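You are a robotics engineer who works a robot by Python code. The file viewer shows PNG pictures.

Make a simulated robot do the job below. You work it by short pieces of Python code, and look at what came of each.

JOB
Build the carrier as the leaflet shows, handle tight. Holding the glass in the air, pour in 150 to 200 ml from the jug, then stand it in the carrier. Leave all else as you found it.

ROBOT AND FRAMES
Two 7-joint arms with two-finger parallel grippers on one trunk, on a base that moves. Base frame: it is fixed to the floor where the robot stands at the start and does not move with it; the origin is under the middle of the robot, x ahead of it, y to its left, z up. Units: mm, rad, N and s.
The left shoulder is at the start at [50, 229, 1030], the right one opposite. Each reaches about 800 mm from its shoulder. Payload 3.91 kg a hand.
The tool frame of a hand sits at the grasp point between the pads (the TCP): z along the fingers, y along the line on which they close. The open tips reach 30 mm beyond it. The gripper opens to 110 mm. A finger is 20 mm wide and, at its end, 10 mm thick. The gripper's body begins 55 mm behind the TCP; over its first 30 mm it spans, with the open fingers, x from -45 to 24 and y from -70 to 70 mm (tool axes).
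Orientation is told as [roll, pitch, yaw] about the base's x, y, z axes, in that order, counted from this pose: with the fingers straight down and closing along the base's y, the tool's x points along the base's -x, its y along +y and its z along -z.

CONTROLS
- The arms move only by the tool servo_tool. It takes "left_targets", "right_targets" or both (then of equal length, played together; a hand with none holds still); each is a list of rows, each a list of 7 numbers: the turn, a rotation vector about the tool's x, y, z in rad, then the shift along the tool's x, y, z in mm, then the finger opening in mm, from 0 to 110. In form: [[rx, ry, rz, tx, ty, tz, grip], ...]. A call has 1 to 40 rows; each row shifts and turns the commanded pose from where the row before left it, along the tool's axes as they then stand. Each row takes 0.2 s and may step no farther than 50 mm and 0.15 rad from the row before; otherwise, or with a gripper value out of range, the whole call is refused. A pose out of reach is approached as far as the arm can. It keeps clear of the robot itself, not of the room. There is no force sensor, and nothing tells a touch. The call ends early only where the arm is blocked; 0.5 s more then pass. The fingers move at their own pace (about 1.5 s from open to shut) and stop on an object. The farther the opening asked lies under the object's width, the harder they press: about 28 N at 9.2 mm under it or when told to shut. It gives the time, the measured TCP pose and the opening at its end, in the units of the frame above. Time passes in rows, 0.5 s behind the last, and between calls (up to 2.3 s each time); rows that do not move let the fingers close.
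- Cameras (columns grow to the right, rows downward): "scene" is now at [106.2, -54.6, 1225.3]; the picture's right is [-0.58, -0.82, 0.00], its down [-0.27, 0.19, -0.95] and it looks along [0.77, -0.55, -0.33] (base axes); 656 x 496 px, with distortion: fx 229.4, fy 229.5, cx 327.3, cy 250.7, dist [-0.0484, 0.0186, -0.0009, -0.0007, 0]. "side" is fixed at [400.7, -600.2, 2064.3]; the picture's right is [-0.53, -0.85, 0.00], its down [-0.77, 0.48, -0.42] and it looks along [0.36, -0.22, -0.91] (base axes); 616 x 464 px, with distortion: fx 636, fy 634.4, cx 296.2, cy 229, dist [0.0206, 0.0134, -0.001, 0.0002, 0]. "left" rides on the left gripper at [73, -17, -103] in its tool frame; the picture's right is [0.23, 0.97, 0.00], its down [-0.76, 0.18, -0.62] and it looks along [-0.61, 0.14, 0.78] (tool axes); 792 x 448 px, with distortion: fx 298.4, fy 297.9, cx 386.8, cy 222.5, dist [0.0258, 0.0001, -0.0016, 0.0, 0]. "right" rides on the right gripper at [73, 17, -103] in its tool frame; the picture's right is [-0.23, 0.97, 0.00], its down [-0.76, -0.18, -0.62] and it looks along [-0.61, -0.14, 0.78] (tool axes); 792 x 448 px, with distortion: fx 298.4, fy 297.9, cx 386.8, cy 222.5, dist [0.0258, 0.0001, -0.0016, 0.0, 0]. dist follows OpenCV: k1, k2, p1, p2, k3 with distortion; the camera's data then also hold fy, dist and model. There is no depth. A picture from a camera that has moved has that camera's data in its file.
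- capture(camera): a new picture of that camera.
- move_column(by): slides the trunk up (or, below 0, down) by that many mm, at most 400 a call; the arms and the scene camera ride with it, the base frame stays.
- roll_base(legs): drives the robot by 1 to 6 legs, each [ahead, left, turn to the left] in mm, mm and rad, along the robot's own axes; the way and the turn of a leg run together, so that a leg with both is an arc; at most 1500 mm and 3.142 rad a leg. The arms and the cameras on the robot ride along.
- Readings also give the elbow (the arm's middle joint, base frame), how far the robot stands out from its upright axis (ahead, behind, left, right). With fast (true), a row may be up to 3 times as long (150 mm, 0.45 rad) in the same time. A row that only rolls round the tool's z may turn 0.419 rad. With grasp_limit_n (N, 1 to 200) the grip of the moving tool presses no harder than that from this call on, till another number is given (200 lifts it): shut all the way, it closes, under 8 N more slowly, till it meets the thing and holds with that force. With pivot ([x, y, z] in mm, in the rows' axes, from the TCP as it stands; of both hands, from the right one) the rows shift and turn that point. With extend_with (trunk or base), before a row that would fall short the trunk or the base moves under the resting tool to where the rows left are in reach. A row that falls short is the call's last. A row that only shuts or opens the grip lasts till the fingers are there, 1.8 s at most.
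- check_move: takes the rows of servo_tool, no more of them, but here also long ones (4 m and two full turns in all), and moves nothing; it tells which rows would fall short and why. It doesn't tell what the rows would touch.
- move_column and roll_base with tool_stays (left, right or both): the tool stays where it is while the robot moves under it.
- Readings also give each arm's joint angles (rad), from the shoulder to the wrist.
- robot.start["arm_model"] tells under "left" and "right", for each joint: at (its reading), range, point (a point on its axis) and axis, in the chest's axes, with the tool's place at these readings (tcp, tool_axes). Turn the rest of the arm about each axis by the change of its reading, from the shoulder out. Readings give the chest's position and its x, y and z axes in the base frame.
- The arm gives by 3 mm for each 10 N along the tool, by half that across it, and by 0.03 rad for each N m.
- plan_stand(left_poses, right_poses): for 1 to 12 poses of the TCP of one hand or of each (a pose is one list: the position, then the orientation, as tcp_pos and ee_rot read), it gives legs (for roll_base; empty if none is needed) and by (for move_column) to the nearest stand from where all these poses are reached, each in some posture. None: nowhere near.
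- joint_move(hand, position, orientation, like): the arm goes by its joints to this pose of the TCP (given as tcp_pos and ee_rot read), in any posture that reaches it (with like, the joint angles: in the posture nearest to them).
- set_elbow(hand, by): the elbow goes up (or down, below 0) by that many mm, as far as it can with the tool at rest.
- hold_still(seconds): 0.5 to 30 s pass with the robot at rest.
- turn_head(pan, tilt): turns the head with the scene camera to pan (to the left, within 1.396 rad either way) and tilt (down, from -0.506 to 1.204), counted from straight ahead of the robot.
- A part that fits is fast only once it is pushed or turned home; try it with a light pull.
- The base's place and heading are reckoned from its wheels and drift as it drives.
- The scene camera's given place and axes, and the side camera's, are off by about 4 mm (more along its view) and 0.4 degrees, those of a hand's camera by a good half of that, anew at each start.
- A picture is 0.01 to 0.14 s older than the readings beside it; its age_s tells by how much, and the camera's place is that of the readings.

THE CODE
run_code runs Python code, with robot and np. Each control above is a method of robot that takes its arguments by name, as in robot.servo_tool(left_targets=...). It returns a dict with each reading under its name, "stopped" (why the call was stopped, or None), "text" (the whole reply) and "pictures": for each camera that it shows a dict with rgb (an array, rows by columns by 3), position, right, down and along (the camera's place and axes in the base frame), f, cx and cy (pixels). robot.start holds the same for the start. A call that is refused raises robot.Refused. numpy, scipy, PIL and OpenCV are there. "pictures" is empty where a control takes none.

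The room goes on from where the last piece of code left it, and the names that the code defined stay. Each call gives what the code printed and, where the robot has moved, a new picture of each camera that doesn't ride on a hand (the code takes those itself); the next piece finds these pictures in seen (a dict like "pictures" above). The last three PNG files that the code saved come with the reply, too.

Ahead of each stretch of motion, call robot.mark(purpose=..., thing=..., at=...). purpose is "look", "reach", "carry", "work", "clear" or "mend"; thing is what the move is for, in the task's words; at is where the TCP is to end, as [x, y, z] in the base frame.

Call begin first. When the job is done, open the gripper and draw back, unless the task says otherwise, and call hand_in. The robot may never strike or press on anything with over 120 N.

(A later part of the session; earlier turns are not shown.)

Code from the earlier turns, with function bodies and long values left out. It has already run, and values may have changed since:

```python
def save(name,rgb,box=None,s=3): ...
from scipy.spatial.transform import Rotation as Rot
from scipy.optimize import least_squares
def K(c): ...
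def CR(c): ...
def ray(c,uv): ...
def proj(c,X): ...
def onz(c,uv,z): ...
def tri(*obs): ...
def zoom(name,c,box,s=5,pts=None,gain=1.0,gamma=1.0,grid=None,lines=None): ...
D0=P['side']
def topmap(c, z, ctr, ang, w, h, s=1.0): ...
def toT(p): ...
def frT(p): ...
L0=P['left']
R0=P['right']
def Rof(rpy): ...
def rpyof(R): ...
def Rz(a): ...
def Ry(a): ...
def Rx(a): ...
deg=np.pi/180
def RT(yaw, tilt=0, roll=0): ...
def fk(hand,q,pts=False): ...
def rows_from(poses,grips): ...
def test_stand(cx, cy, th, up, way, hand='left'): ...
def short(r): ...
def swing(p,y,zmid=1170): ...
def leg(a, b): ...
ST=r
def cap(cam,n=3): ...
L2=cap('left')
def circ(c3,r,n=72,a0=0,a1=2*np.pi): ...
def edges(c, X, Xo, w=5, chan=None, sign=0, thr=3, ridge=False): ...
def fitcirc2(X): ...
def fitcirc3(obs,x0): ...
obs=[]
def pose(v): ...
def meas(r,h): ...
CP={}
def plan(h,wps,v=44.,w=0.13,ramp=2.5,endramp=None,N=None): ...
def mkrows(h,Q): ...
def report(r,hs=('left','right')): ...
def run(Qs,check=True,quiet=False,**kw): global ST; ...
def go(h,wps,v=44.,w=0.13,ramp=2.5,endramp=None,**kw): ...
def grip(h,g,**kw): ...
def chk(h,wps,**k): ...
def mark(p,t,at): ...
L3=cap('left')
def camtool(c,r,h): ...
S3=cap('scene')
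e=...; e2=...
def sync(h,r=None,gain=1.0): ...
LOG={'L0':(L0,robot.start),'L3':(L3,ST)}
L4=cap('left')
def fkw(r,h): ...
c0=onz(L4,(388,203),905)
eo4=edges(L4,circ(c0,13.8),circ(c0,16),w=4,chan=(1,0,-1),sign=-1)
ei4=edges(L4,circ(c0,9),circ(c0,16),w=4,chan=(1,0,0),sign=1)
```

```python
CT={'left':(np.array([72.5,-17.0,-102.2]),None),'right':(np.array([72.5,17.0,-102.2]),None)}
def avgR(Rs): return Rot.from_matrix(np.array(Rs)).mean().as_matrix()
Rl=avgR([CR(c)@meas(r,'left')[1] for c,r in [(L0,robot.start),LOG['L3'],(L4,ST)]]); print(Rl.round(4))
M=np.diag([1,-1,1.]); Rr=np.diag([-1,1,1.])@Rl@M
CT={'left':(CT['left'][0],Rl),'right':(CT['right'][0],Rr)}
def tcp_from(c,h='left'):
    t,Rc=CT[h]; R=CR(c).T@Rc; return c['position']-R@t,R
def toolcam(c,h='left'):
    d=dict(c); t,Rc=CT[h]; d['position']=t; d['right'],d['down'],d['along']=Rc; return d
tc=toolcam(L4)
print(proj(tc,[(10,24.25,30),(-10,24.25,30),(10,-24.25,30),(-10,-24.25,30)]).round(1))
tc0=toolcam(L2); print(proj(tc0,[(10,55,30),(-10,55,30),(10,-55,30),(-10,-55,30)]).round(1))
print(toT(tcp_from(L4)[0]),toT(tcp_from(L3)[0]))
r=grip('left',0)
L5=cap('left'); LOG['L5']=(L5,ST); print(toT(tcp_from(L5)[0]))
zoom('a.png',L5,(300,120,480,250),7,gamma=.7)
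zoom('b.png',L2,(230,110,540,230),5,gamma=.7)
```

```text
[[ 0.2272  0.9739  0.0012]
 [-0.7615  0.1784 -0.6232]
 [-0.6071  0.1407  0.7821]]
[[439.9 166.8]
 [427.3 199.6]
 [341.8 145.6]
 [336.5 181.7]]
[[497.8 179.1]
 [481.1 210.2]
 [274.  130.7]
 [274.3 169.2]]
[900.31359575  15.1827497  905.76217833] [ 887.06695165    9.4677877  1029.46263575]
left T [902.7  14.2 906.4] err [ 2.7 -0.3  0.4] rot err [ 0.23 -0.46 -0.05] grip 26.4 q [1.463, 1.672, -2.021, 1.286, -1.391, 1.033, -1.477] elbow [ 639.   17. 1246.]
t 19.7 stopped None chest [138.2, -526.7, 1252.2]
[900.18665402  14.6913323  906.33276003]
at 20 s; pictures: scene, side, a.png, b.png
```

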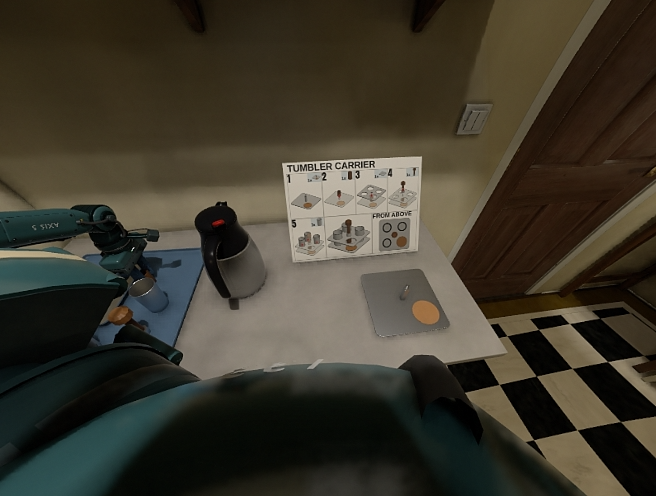

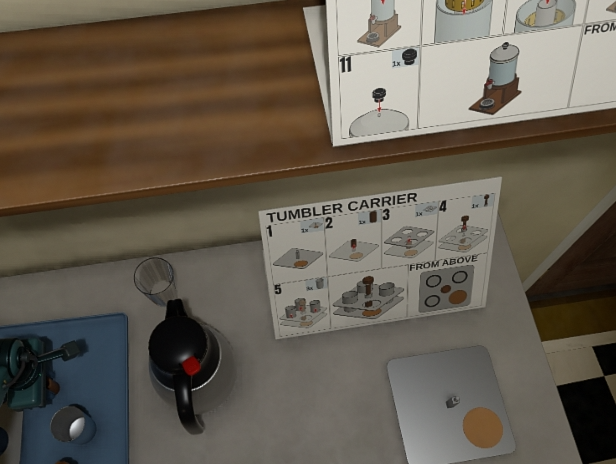

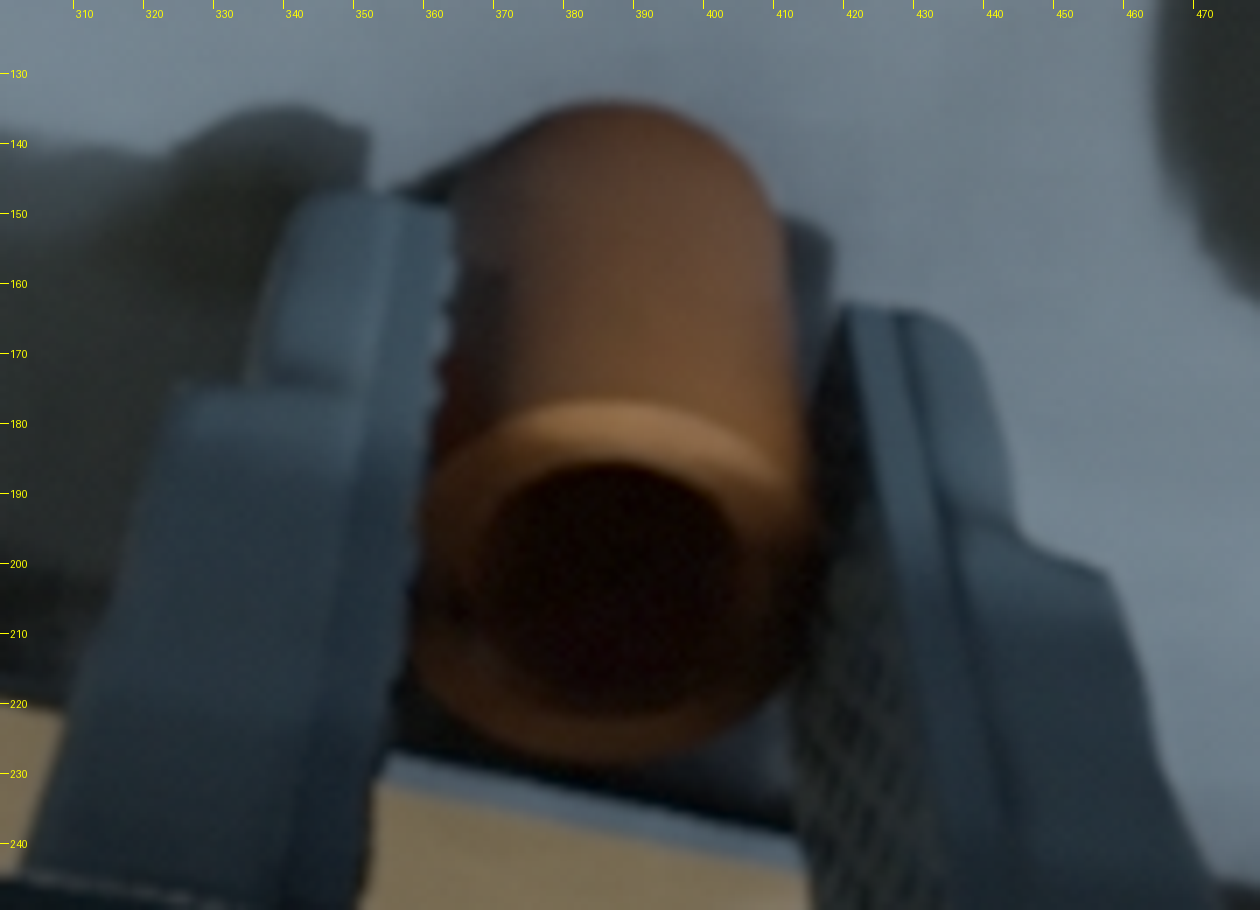

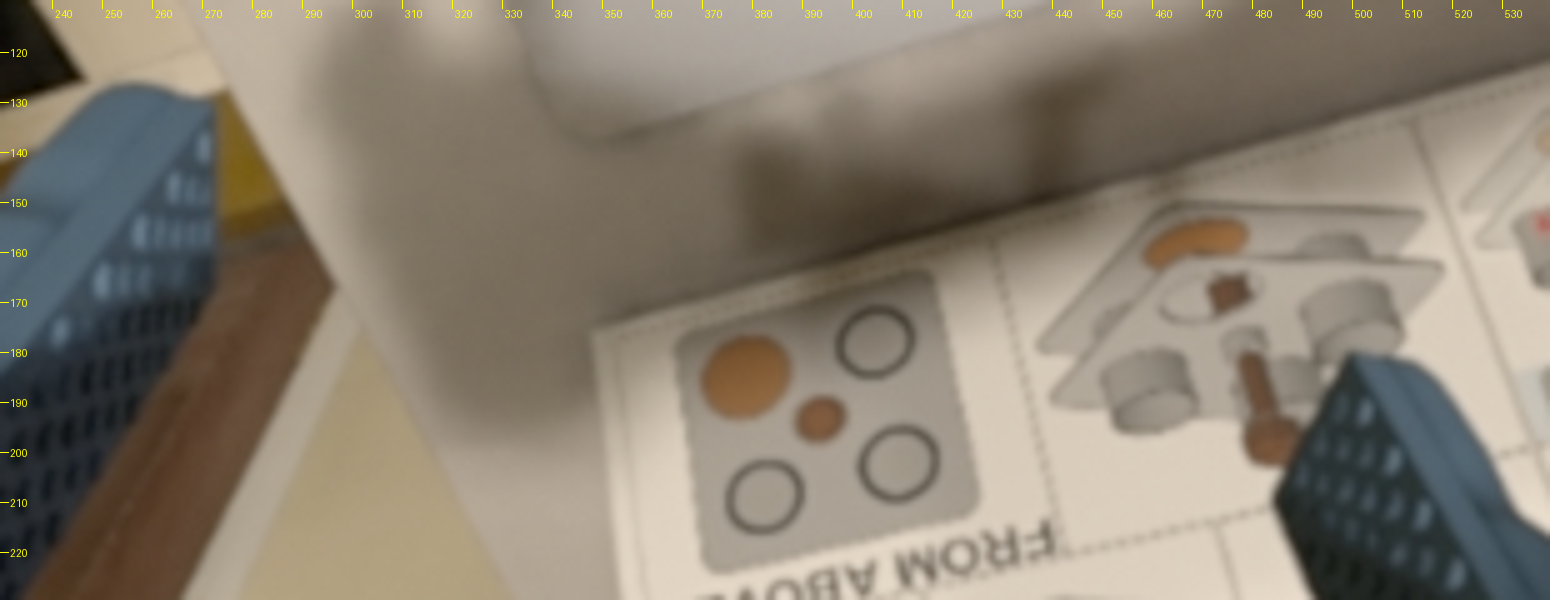

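```python
def csync(h,c,gain=1.0,rot=True):
    p,R=tcp_from(c,h); pc,Rc=CP[h]
    CP[h]=(pc+gain*(p-pc), Rot.from_rotvec(gain*rot*Rot.from_matrix(R@Rc.T).as_rotvec()).as_matrix()@Rc)
def cerr(h,c):
    p,R=tcp_from(c,h); pc,Rc=CP[h]; print('cam-tcp',toT(p).round(2),'err',toT(p-pc).round(2),'rot',(toT(Rot.from_matrix(R@Rc.T).as_rotvec())/deg).round(2))
cerr('left',L5)
wp=[(899,14,1000,90,0,0,0),(850,-60,1130,75,0,0,0),(780,-260,1200,35,0,0,0),(745,-500,1160,-15,0,0,0),(754,-690,1050,-42,0,0,0),(755.5,-708,1005,-45,0,0,0)]
print(chk('left',wp+[(755.5,-708,905,-45,0,0,0)]))
mark('carry','spacer onto the post',(755.5,-708,906))
r=go('left',wp,endramp=3.5)
L6=cap('left'); LOG['L6']=(L6,ST); R6=cap('right'); cerr('left',L6)
zoom('a.png',L6,(0,0,792,448),2)
zoom('b.png',L6,(330,90,440,240),8,gamma=.8)
zoom('c.png',R6,(570,50,720,150),8,gamma=.8)
```

```text
cam-tcp [900.19  14.69 906.33] err [0.19 0.19 0.33] rot [ 0.14 -0.51  0.01]
(29, 'every row is in reach')
left T [ 754.6 -708.9 1002.9] err [-0.9 -0.9 -2.1] rot err [ 0.12 -0.28 -0.15] grip 26.4 q [1.449, 0.08, -1.576, 1.22, -1.684, 1.517, -2.257] elbow [ 764. -408. 1213.]
t 25.8 stopped None chest [139.4, -526.4, 1249.4]
cam-tcp [ 752.52 -706.93 1003.09] err [-2.98  1.07 -1.91] rot [ 0.11 -0.33 -0.12]
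at 26 s; pictures: scene, side, a.png, b.png, c.png
```

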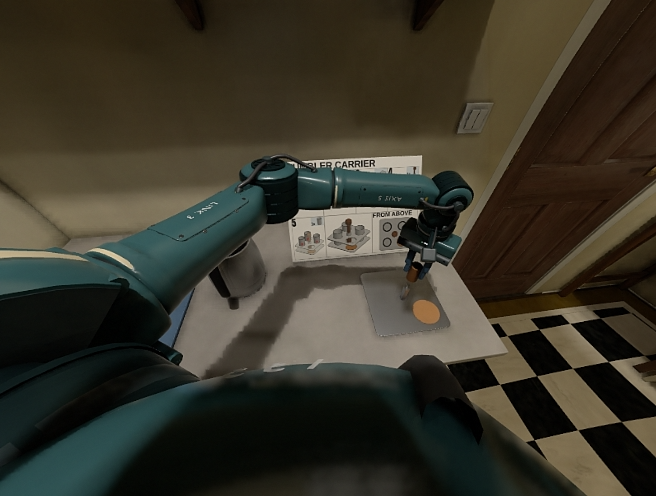

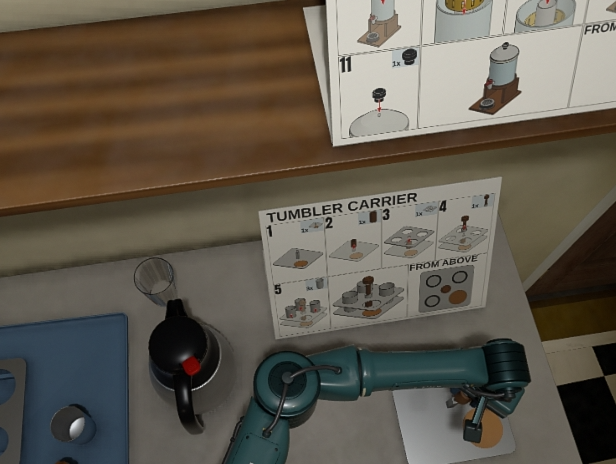

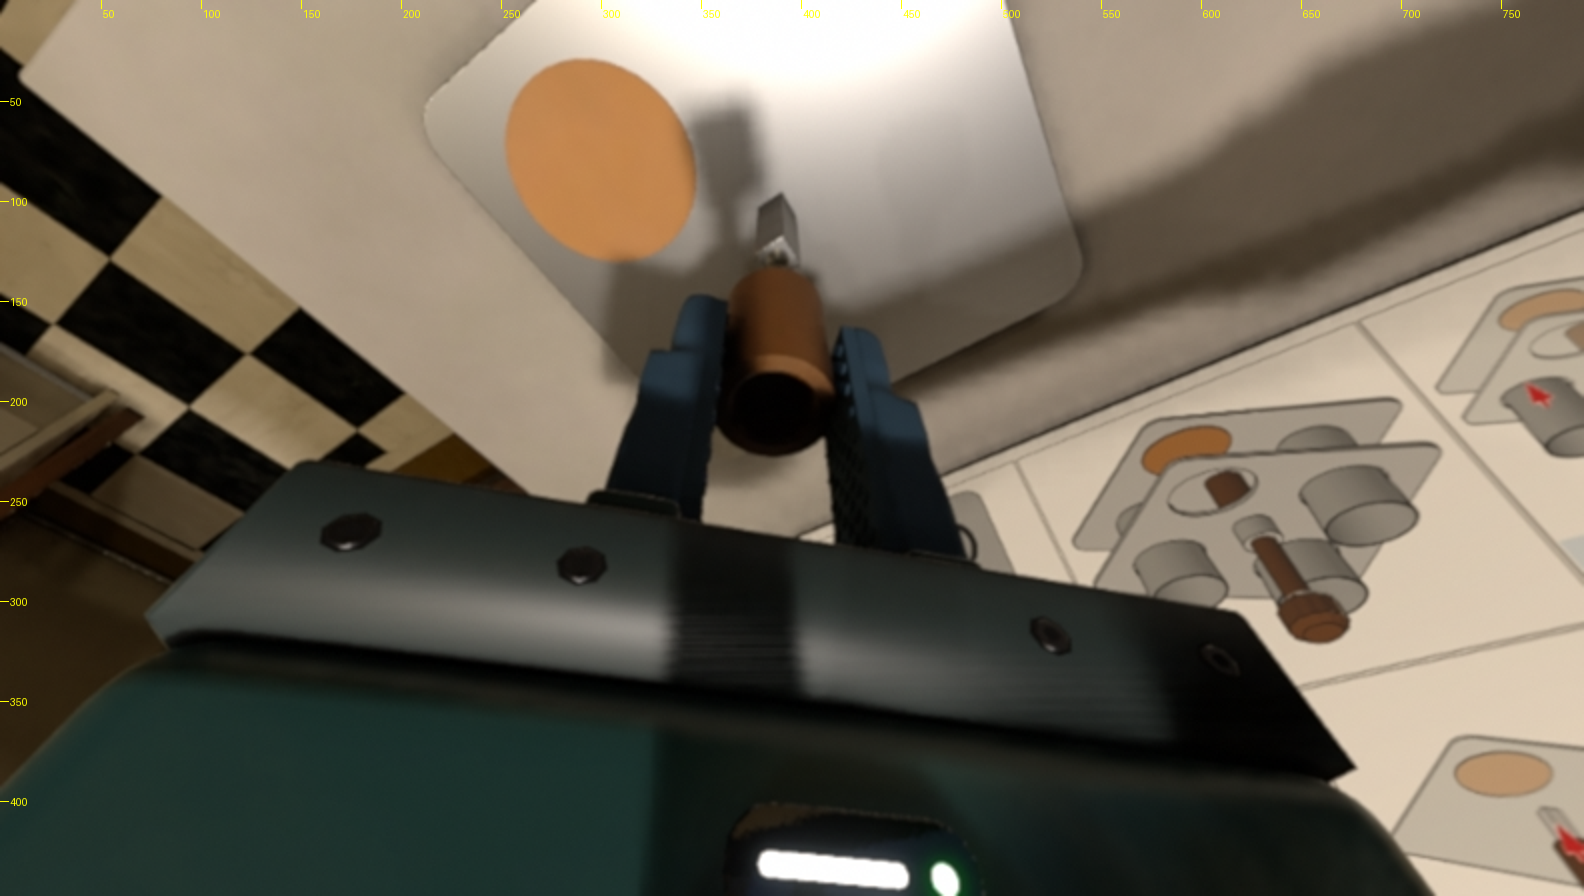

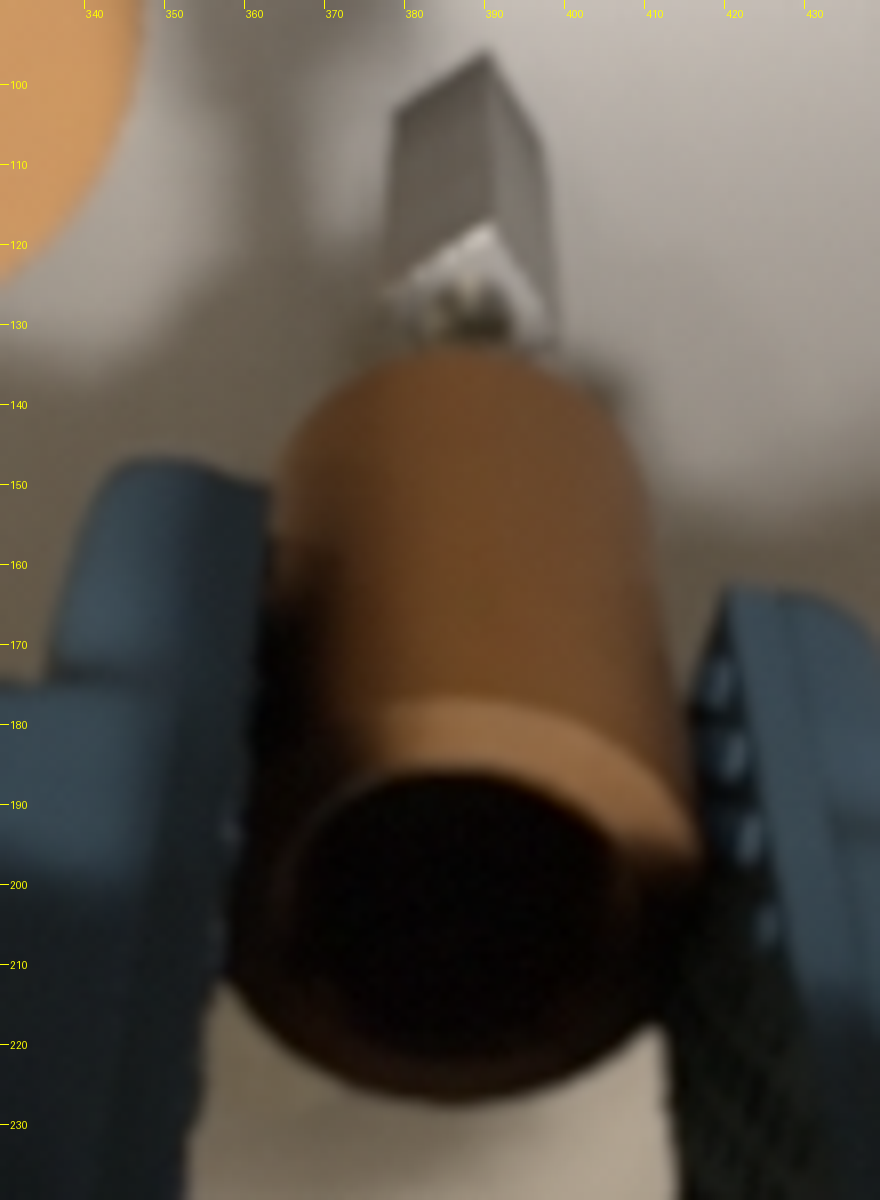

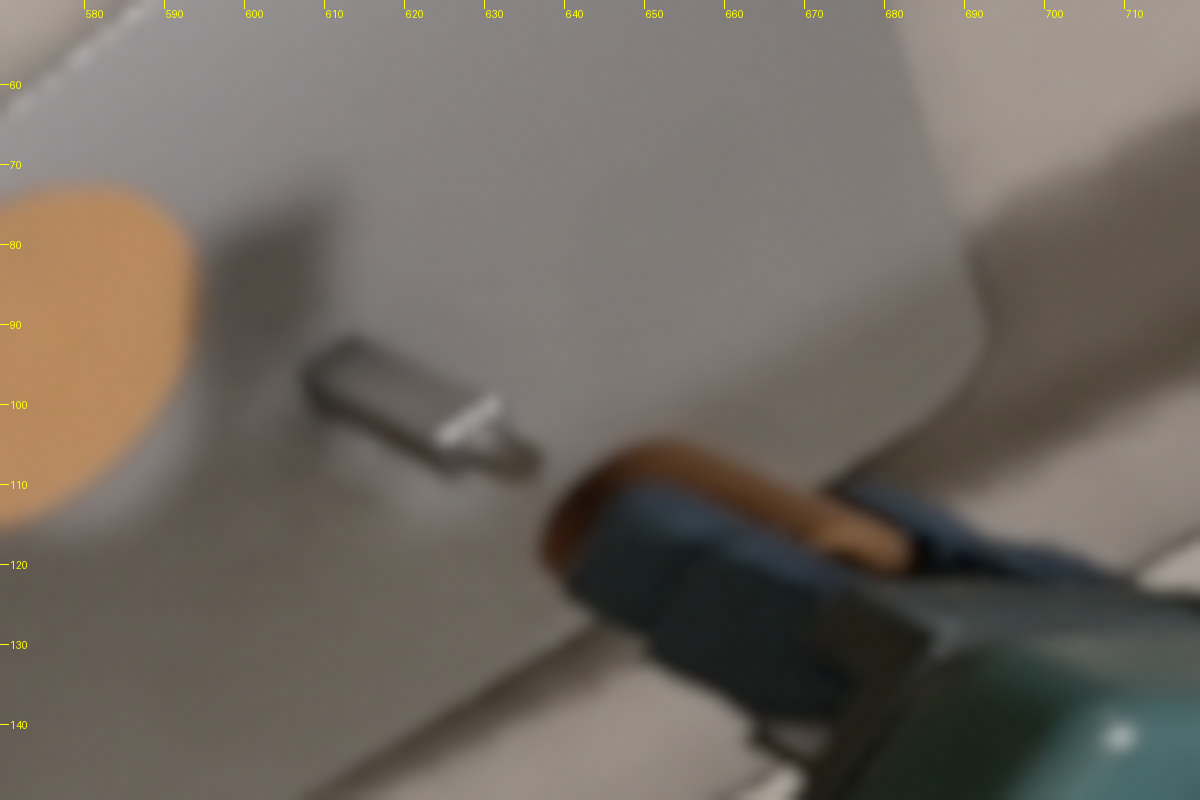

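```python
c0=frT((706.5,-757,855))
ec6=edges(L6,circ(c0,35.6),circ(c0,38),w=8,chan=(1,0,-1),sign=-1)
f,m=fitcirc3([obs[1],(L6,ec6)],np.r_[c0,36]); print('cork',toT(f).round(2),m)
for z in (853,855,857):
    print(z,'cork',toT(fitcirc2(onz(L6,ec6,z))[0]).round(2),'L2',toT(fitcirc2(onz(L2,obs[1][1],z))[0]).round(2))
    X=toT(onz(L6,np.array([(378.6,102.8),(390.4,95.3),(397.6,107.8)]),z)); print('  foot',X.round(1).tolist(),'ctr',((X[0]+X[2])/2).round(2))
for z in (900,903,906):
    X=toT(onz(L6,np.array([(377.2,126.6),(390.9,117.3),(399.6,132.5)]),z)); print(z,'  shoulder',X.round(1).tolist(),'ctr',((X[0]+X[2])/2).round(2))
# spacer in tool frame
tc=toolcam(L6)
for nm,c in (('L4',L4),('L5',L5),('L6',L6)):
    t=toolcam(c)
    eb=edges(t,circ((0,0,51),13.9,30,-1.4,0.9),circ((0,0,51),16,30,-1.4,0.9),w=4,chan=(1,0,-1),sign=-1)
    et=edges(t,circ((0,0,4.5),13.9,30,2.2,3.7),circ((0,0,4.5),16,30,2.2,3.7),w=4,chan=(1,1,1),sign=1)
    for z in (49,51,53):
        X=onz(t,eb,z); f=least_squares(lambda p:np.hypot(X[:,0]-p[0],X[:,1]-p[1])-13.85,[0,0],loss='soft_l1',f_scale=.2).x; print(nm,'bottom',z,f.round(2),fitcirc2(X)[0].round(2))
X=toT(onz(L4,edges(toolcam(L4),circ((0,0,51),13.9,30,-1.4,0.9),circ((0,0,51),16,30,-1.4,0.9),w=4,chan=(1,0,-1),sign=-1),855)); print(fitcirc2(X))
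zoom('a.png',L6,(330,90,440,240),8,gamma=.8,pts=np.vstack([eb,proj(tc,circ((0,0,4.5),13.9))]))
```

```text
cork [ 706.84 -756.34  857.65   35.49] 0.2717763130024622
853 cork [ 707.56 -757.94   36.25] L2 [ 706.63 -757.33   35.63]
  foot [[751.0, -713.5, 853.0], [751.2, -702.3, 853.0], [762.6, -702.4, 853.0]] ctr [ 756.81 -707.93  853.  ]
855 cork [ 707.41 -757.22   35.96] L2 [ 706.48 -756.98   35.49]
  foot [[750.5, -713.1, 855.0], [750.7, -702.0, 855.0], [762.0, -702.1, 855.0]] ctr [ 756.27 -707.61  855.  ]
857 cork [ 707.26 -756.51   35.68] L2 [ 706.33 -756.63   35.35]
  foot [[750.0, -712.8, 857.0], [750.2, -701.7, 857.0], [761.5, -701.8, 857.0]] ctr [ 755.72 -707.29  857.  ]
900   shoulder [[752.3, -714.5, 900.0], [751.9, -703.0, 900.0], [764.2, -703.4, 900.0]] ctr [ 758.26 -708.95  900.  ]
903   shoulder [[751.3, -713.8, 903.0], [750.9, -702.5, 903.0], [763.1, -702.9, 903.0]] ctr [ 757.24 -708.34  903.  ]
906   shoulder [[750.4, -713.1, 906.0], [750.0, -702.0, 906.0], [762.0, -702.3, 906.0]] ctr [ 756.22 -707.74  906.  ]
L4 bottom 49 [-0.71  0.4 ] [-2.31  0.5  15.31]
L4 bottom 51 [-1.48  0.61] [-3.29  0.73 15.5 ]
L4 bottom 53 [-2.25  0.81] [-4.27  0.96 15.7 ]
L5 bottom 49 [-0.76 -0.32] [-1.97 -0.22 14.94]
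L5 bottom 51 [-1.52 -0.11] [-2.95  0.   15.14]
L5 bottom 53 [-2.29  0.1 ] [-3.92  0.22 15.33]
L6 bottom 49 [-0.47 -0.16] [-1.000e-02 -2.900e-01  1.344e+01]
L6 bottom 51 [-1.23  0.  ] [-0.97 -0.07 13.62]
L6 bottom 53 [-1.99  0.17] [-1.93  0.15 13.8 ]
(array([899.5617391 ,  18.54283984,  15.4533319 ]), np.float64(0.1609896548576648))
at 26 s; pictures: a.png
```

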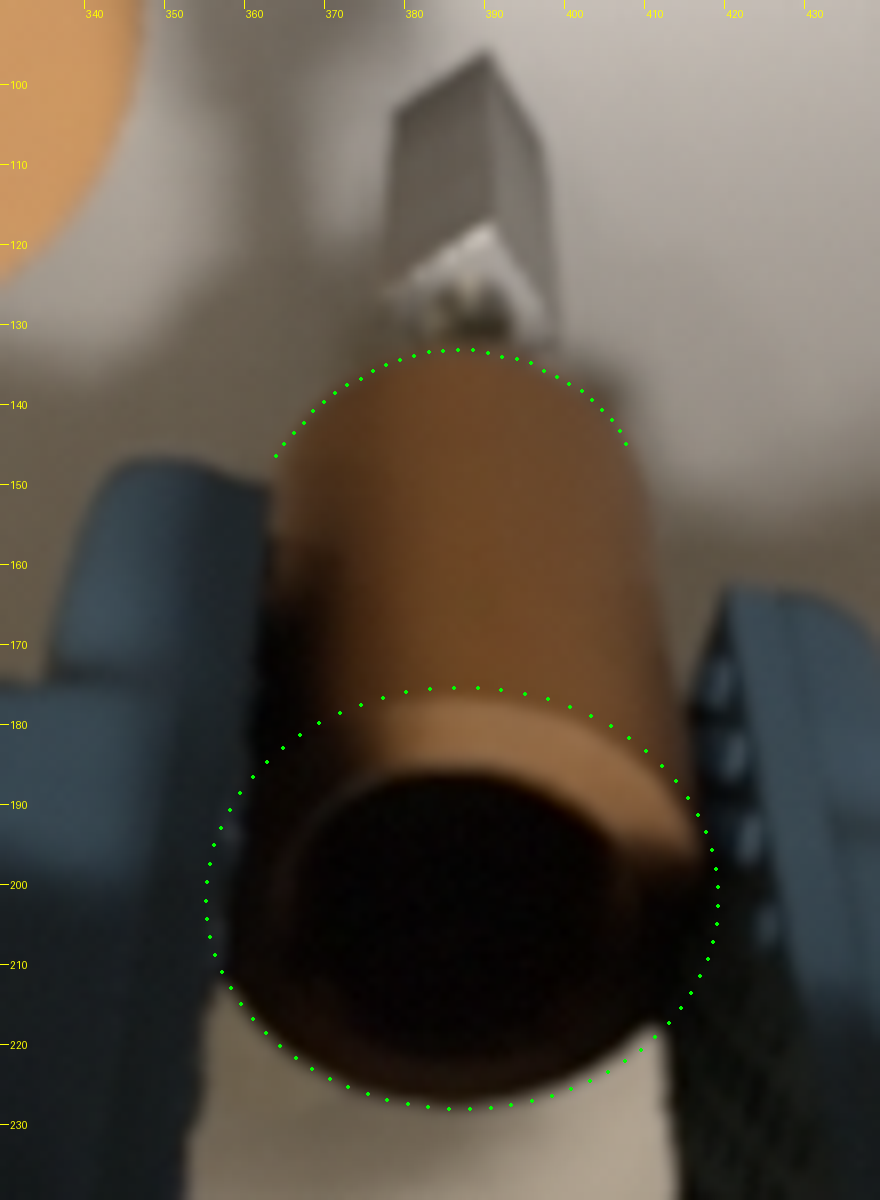

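```python
csync('left',L6,rot=False)
r=go('left',[(755.0,-706.85,985,-45,0,0,0),(755.0,-706.85,962,-45,0,0,0)],v=14,ramp=1.5,endramp=2)
L7=cap('left'); LOG['L7']=(L7,ST); R7=cap('right'); cerr('left',L7)
ec7=edges(L7,circ(c0,35.6),circ(c0,38),w=8,chan=(1,0,-1),sign=-1)
for z in (855,857): print(z,'cork',toT(fitcirc2(onz(L7,ec7,z))[0]).round(2))
print(toT(fitcirc3([(L7,ec7),(L6,ec6)],np.r_[c0,36])[0]))
def sq(c,h,z,a=0):
    return frT(np.array([[c[0],c[1],z]])+np.array([[h,h,0],[h,-h,0],[-h,-h,0],[-h,h,0],[h,h,0]])@Rz(a).T)
zoom('a.png',L7,(330,90,440,240),8,gamma=.8,pts=proj(L7,sq((755.8,-707.4),5.7,857)))
zoom('b.png',R7,(570,50,720,150),8,gamma=.8)
```

```text
left T [ 755.  -708.   960.4] err [ 0.  -1.1 -1.6] rot err [ 0.12 -0.28 -0.03] grip 26.4 q [1.386, 0.068, -1.616, 1.173, -1.726, 1.449, -2.278] elbow [ 760. -412. 1191.]
t 27.3 stopped None chest [139.4, -526.3, 1249.4]
cam-tcp [ 753.9  -707.14  960.49] err [-1.1  -0.29 -1.51] rot [ 0.13 -0.25 -0.01]
855 cork [ 706.16 -756.94   35.85]
857 cork [ 706.   -756.08   35.5 ]
[ 707.1191537  -758.83756985  850.52884294   36.62527091]
at 27 s; pictures: scene, side, a.png, b.png
```

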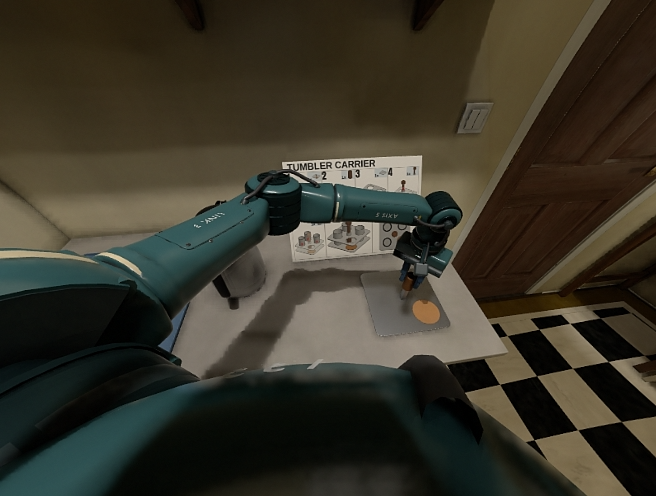

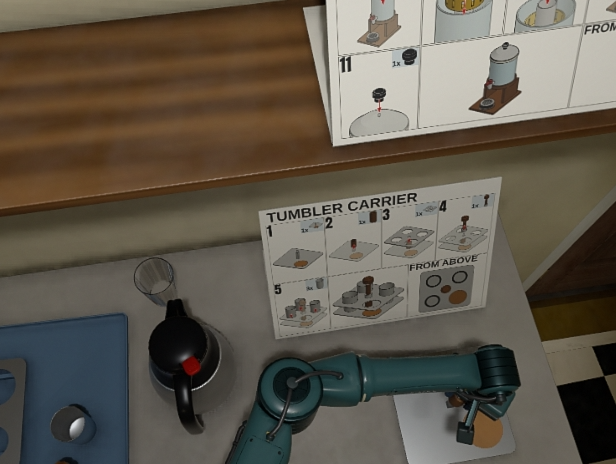

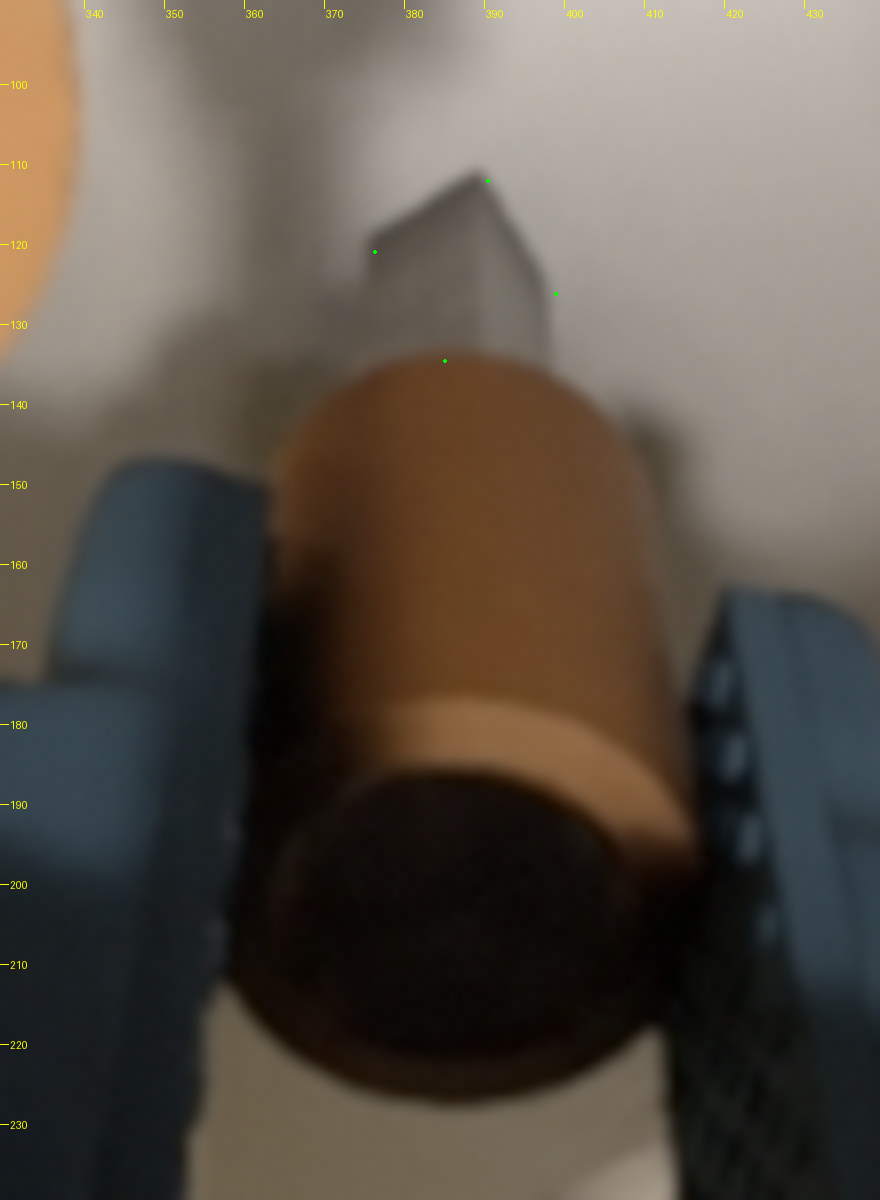

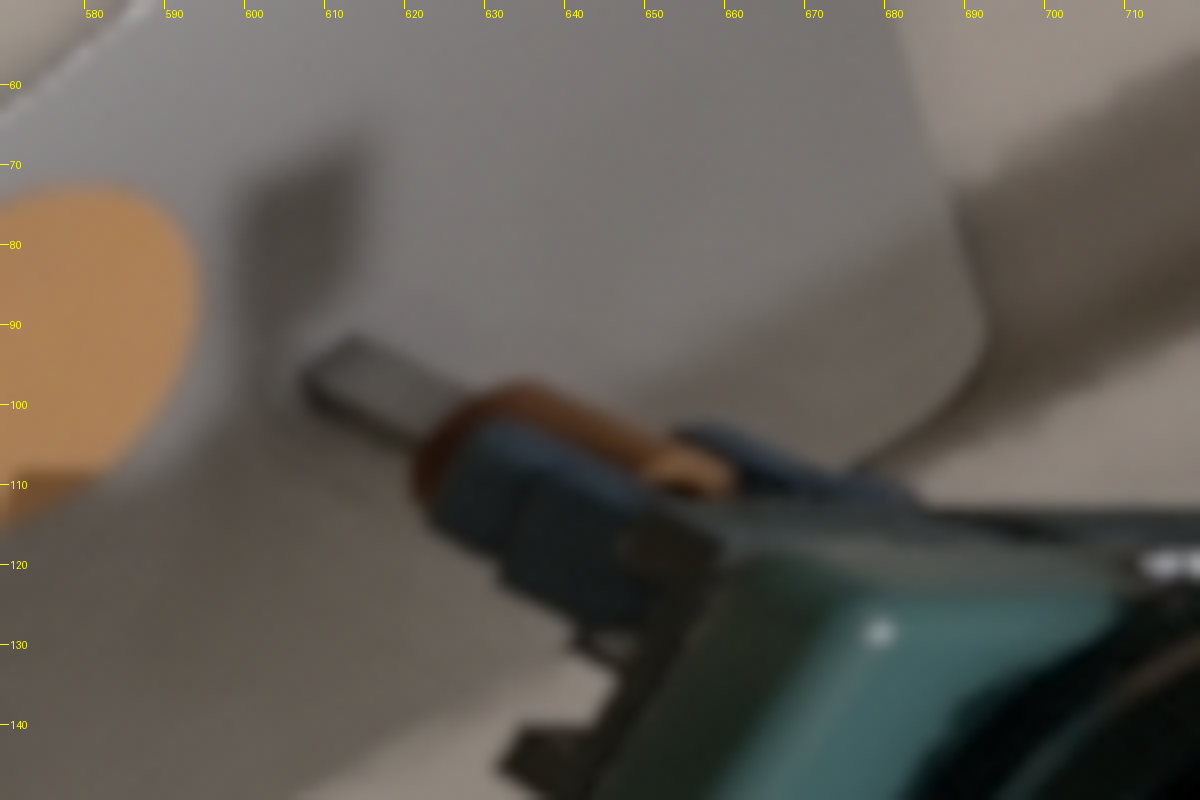

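```python
p,R=tcp_from(L7); sb=toT(p+R@np.array([-0.85,-0.1,50])); print('spacer bottom',sb.round(2))
for z in (856,857):
    X=toT(onz(L7,np.array([(375.3,119.0),(389.2,110.4),(397.7,124.6)]),z)); print('  foot',X.round(1).tolist(),'ctr',((X[0]+X[2])/2).round(2))
```

```text
spacer bottom [ 754.65 -707.7   910.49]
  foot [[748.8, -713.2, 856.0], [748.9, -702.0, 856.0], [760.4, -702.1, 856.0]] ctr [ 754.58 -707.63  856.  ]
  foot [[748.5, -713.0, 857.0], [748.6, -701.8, 857.0], [760.0, -701.9, 857.0]] ctr [ 754.27 -707.44  857.  ]
at 27 s; pictures: none, as the robot has not moved
```

```python
r=go('left',[(754.9,-706.8,948,-45,0,0,0)],v=6,ramp=1)
ez=r['left_tcp_pos'][2]-948
if ez<1.5:
    r=go('left',[(754.9,-706.8,909,-45,0,0,0)],v=12,ramp=1,endramp=2.5)
L8=cap('left'); LOG['L8']=(L8,ST); R8=cap('right'); cerr('left',L8)
zoom('a.png',L8,(300,90,470,240),6,gamma=.8)
zoom('b.png',R8,(570,50,720,150),8,gamma=.8)
```

```text
left T [ 755.9 -707.1  947.2] err [ 1.  -0.3 -0.8] rot err [ 0.16 -0.16 -0.15] grip 26.4 q [1.363, 0.065, -1.628, 1.157, -1.737, 1.424, -2.288] elbow [ 756. -409. 1185.]
t 28.6 stopped None chest [139.3, -526.3, 1249.4]
left T [ 755.6 -707.1  910. ] err [ 0.7 -0.3  1. ] rot err [-0.12 -0.2  -0.03] grip 26.4 q [1.302, 0.042, -1.662, 1.094, -1.77, 1.36, -2.313] elbow [ 745. -414. 1163.]
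t 29.8 stopped None chest [139.2, -526.4, 1249.4]
cam-tcp [ 756.04 -705.36  908.58] err [ 1.14  1.44 -0.42] rot [-0.04 -0.23 -0.09]
at 30 s; pictures: scene, side, a.png, b.png
```

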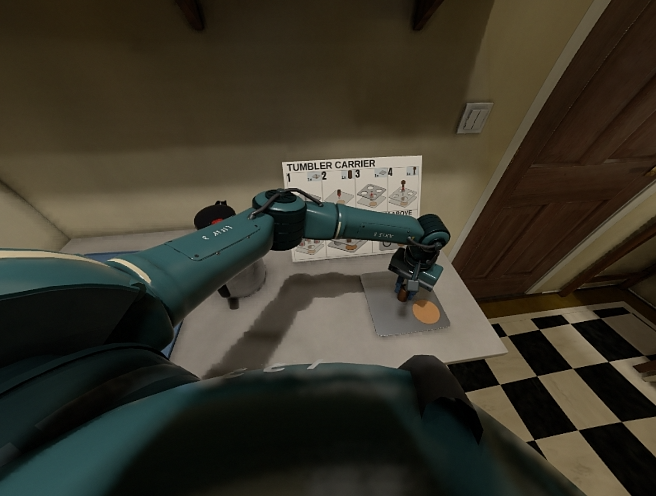

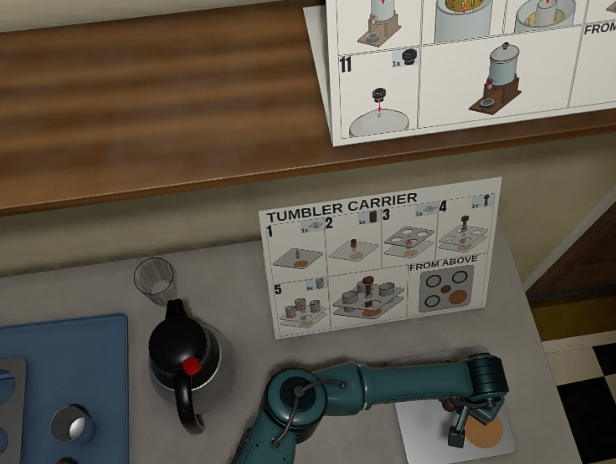

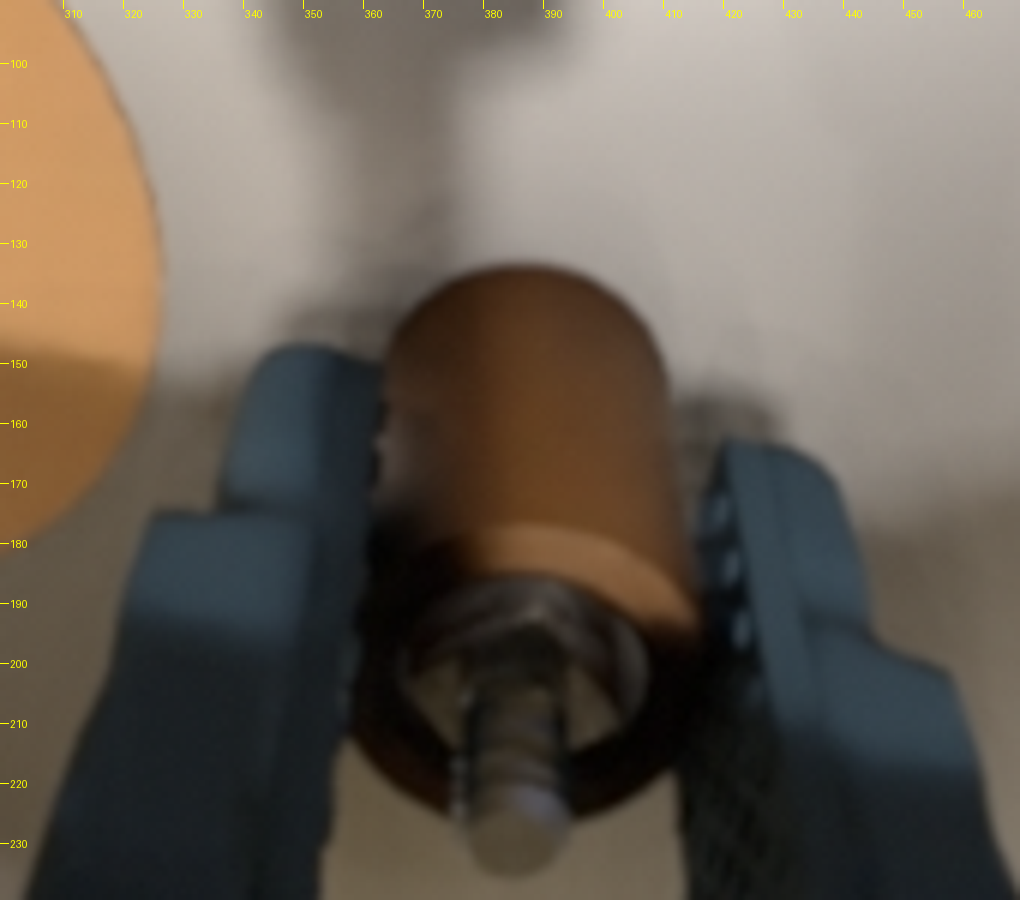

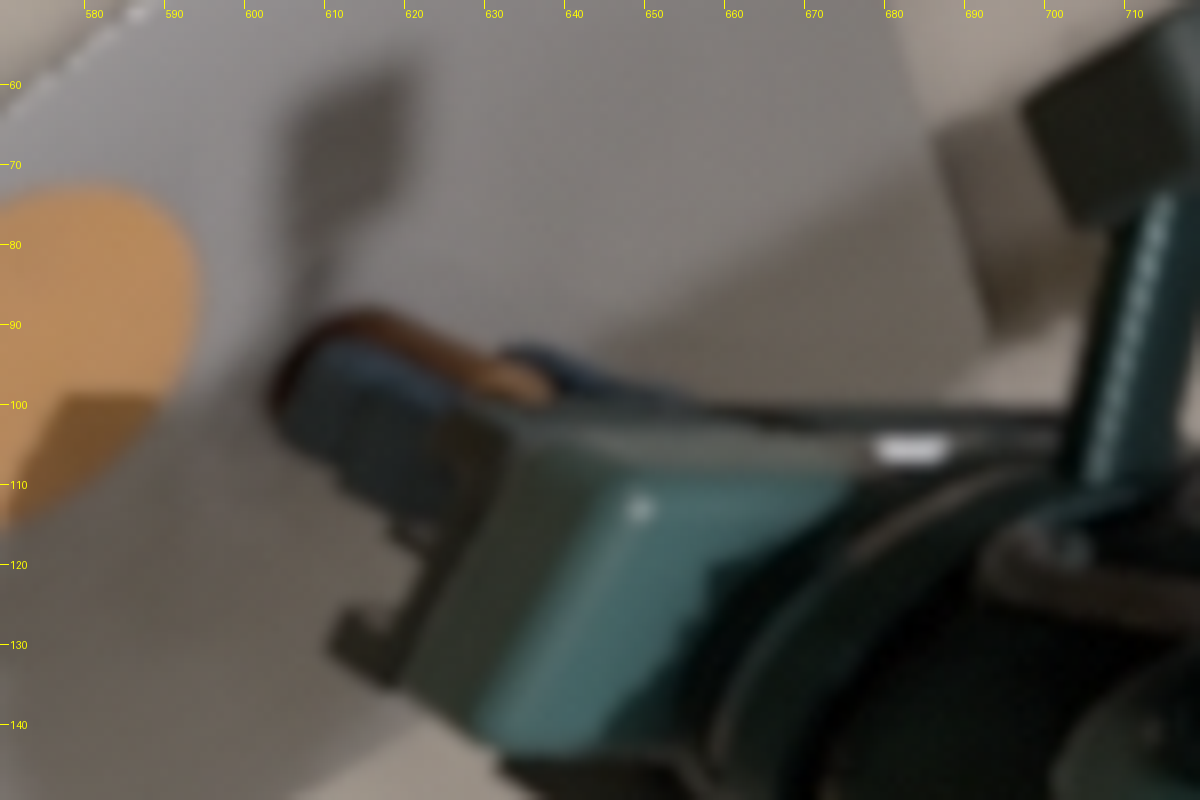

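```python
for z in (870,873,876): print(z,toT(onz(L3,(376,235.2),z)).round(1))
r=go('left',[(754.9,-706.8,906.5,-45,0,0,0)],v=3,ramp=1,quiet=True)
mark('clear','spacer',(754.9,-706.8,990))
r=grip('left',56)
L9=cap('left'); LOG['L9']=(L9,ST); cerr('left',L9)
wp=[(755,-706,985,-45,0,0,70),(748,-640,1080,-25,0,0,90),(750,-470,1160,15,0,0,110),(790,-260,1180,60,0,0,110),(845,-20,1120,105,0,0,110),(872,150,1010,134,0,0,110)]
print(chk('left',wp+[(874,160,885,135,0,0,110)]))
mark('reach','holed plate',(874,160,888))
r=go('left',wp,endramp=3.5)
L10=cap('left'); LOG['L10']=(L10,ST); cerr('left',L10)
zoom('a.png',L9,(300,120,470,250),7,gamma=.7)
zoom('b.png',L10,(0,0,792,448),2,gamma=.8)
```

```text
870 [869.2 161.3 870. ]
873 [869.6 158.7 873. ]
876 [870.  156.1 876. ]
left T [ 756.1 -706.9  906.2] err [ 1.2 -0.1 -0.3] rot err [ 0.2  -0.36 -0.09] grip 56.2 q [1.299, 0.038, -1.667, 1.089, -1.773, 1.36, -2.313] elbow [ 746. -415. 1164.]
t 31.4 stopped None chest [139.4, -526.4, 1249.4]
cam-tcp [ 755.71 -705.24  905.34] err [ 0.81  1.56 -1.16] rot [ 0.26 -0.47 -0.06]
(33, 'every row is in reach')
left T [ 876.5  150.2 1011.5] err [4.5 0.2 1.5] rot err [ 0.2   0.04 -0.27] grip 107.5 q [1.456, 1.805, -1.682, 0.96, -1.422, 1.403, -1.136] elbow [ 602.   35. 1246.]
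t 37.8 stopped None chest [138.4, -526.9, 1244.4]
cam-tcp [ 878.35  150.77 1010.74] err [6.35 0.77 0.74] rot [ 0.15  0.12 -0.29]
at 38 s; pictures: scene, side, a.png, b.png
```

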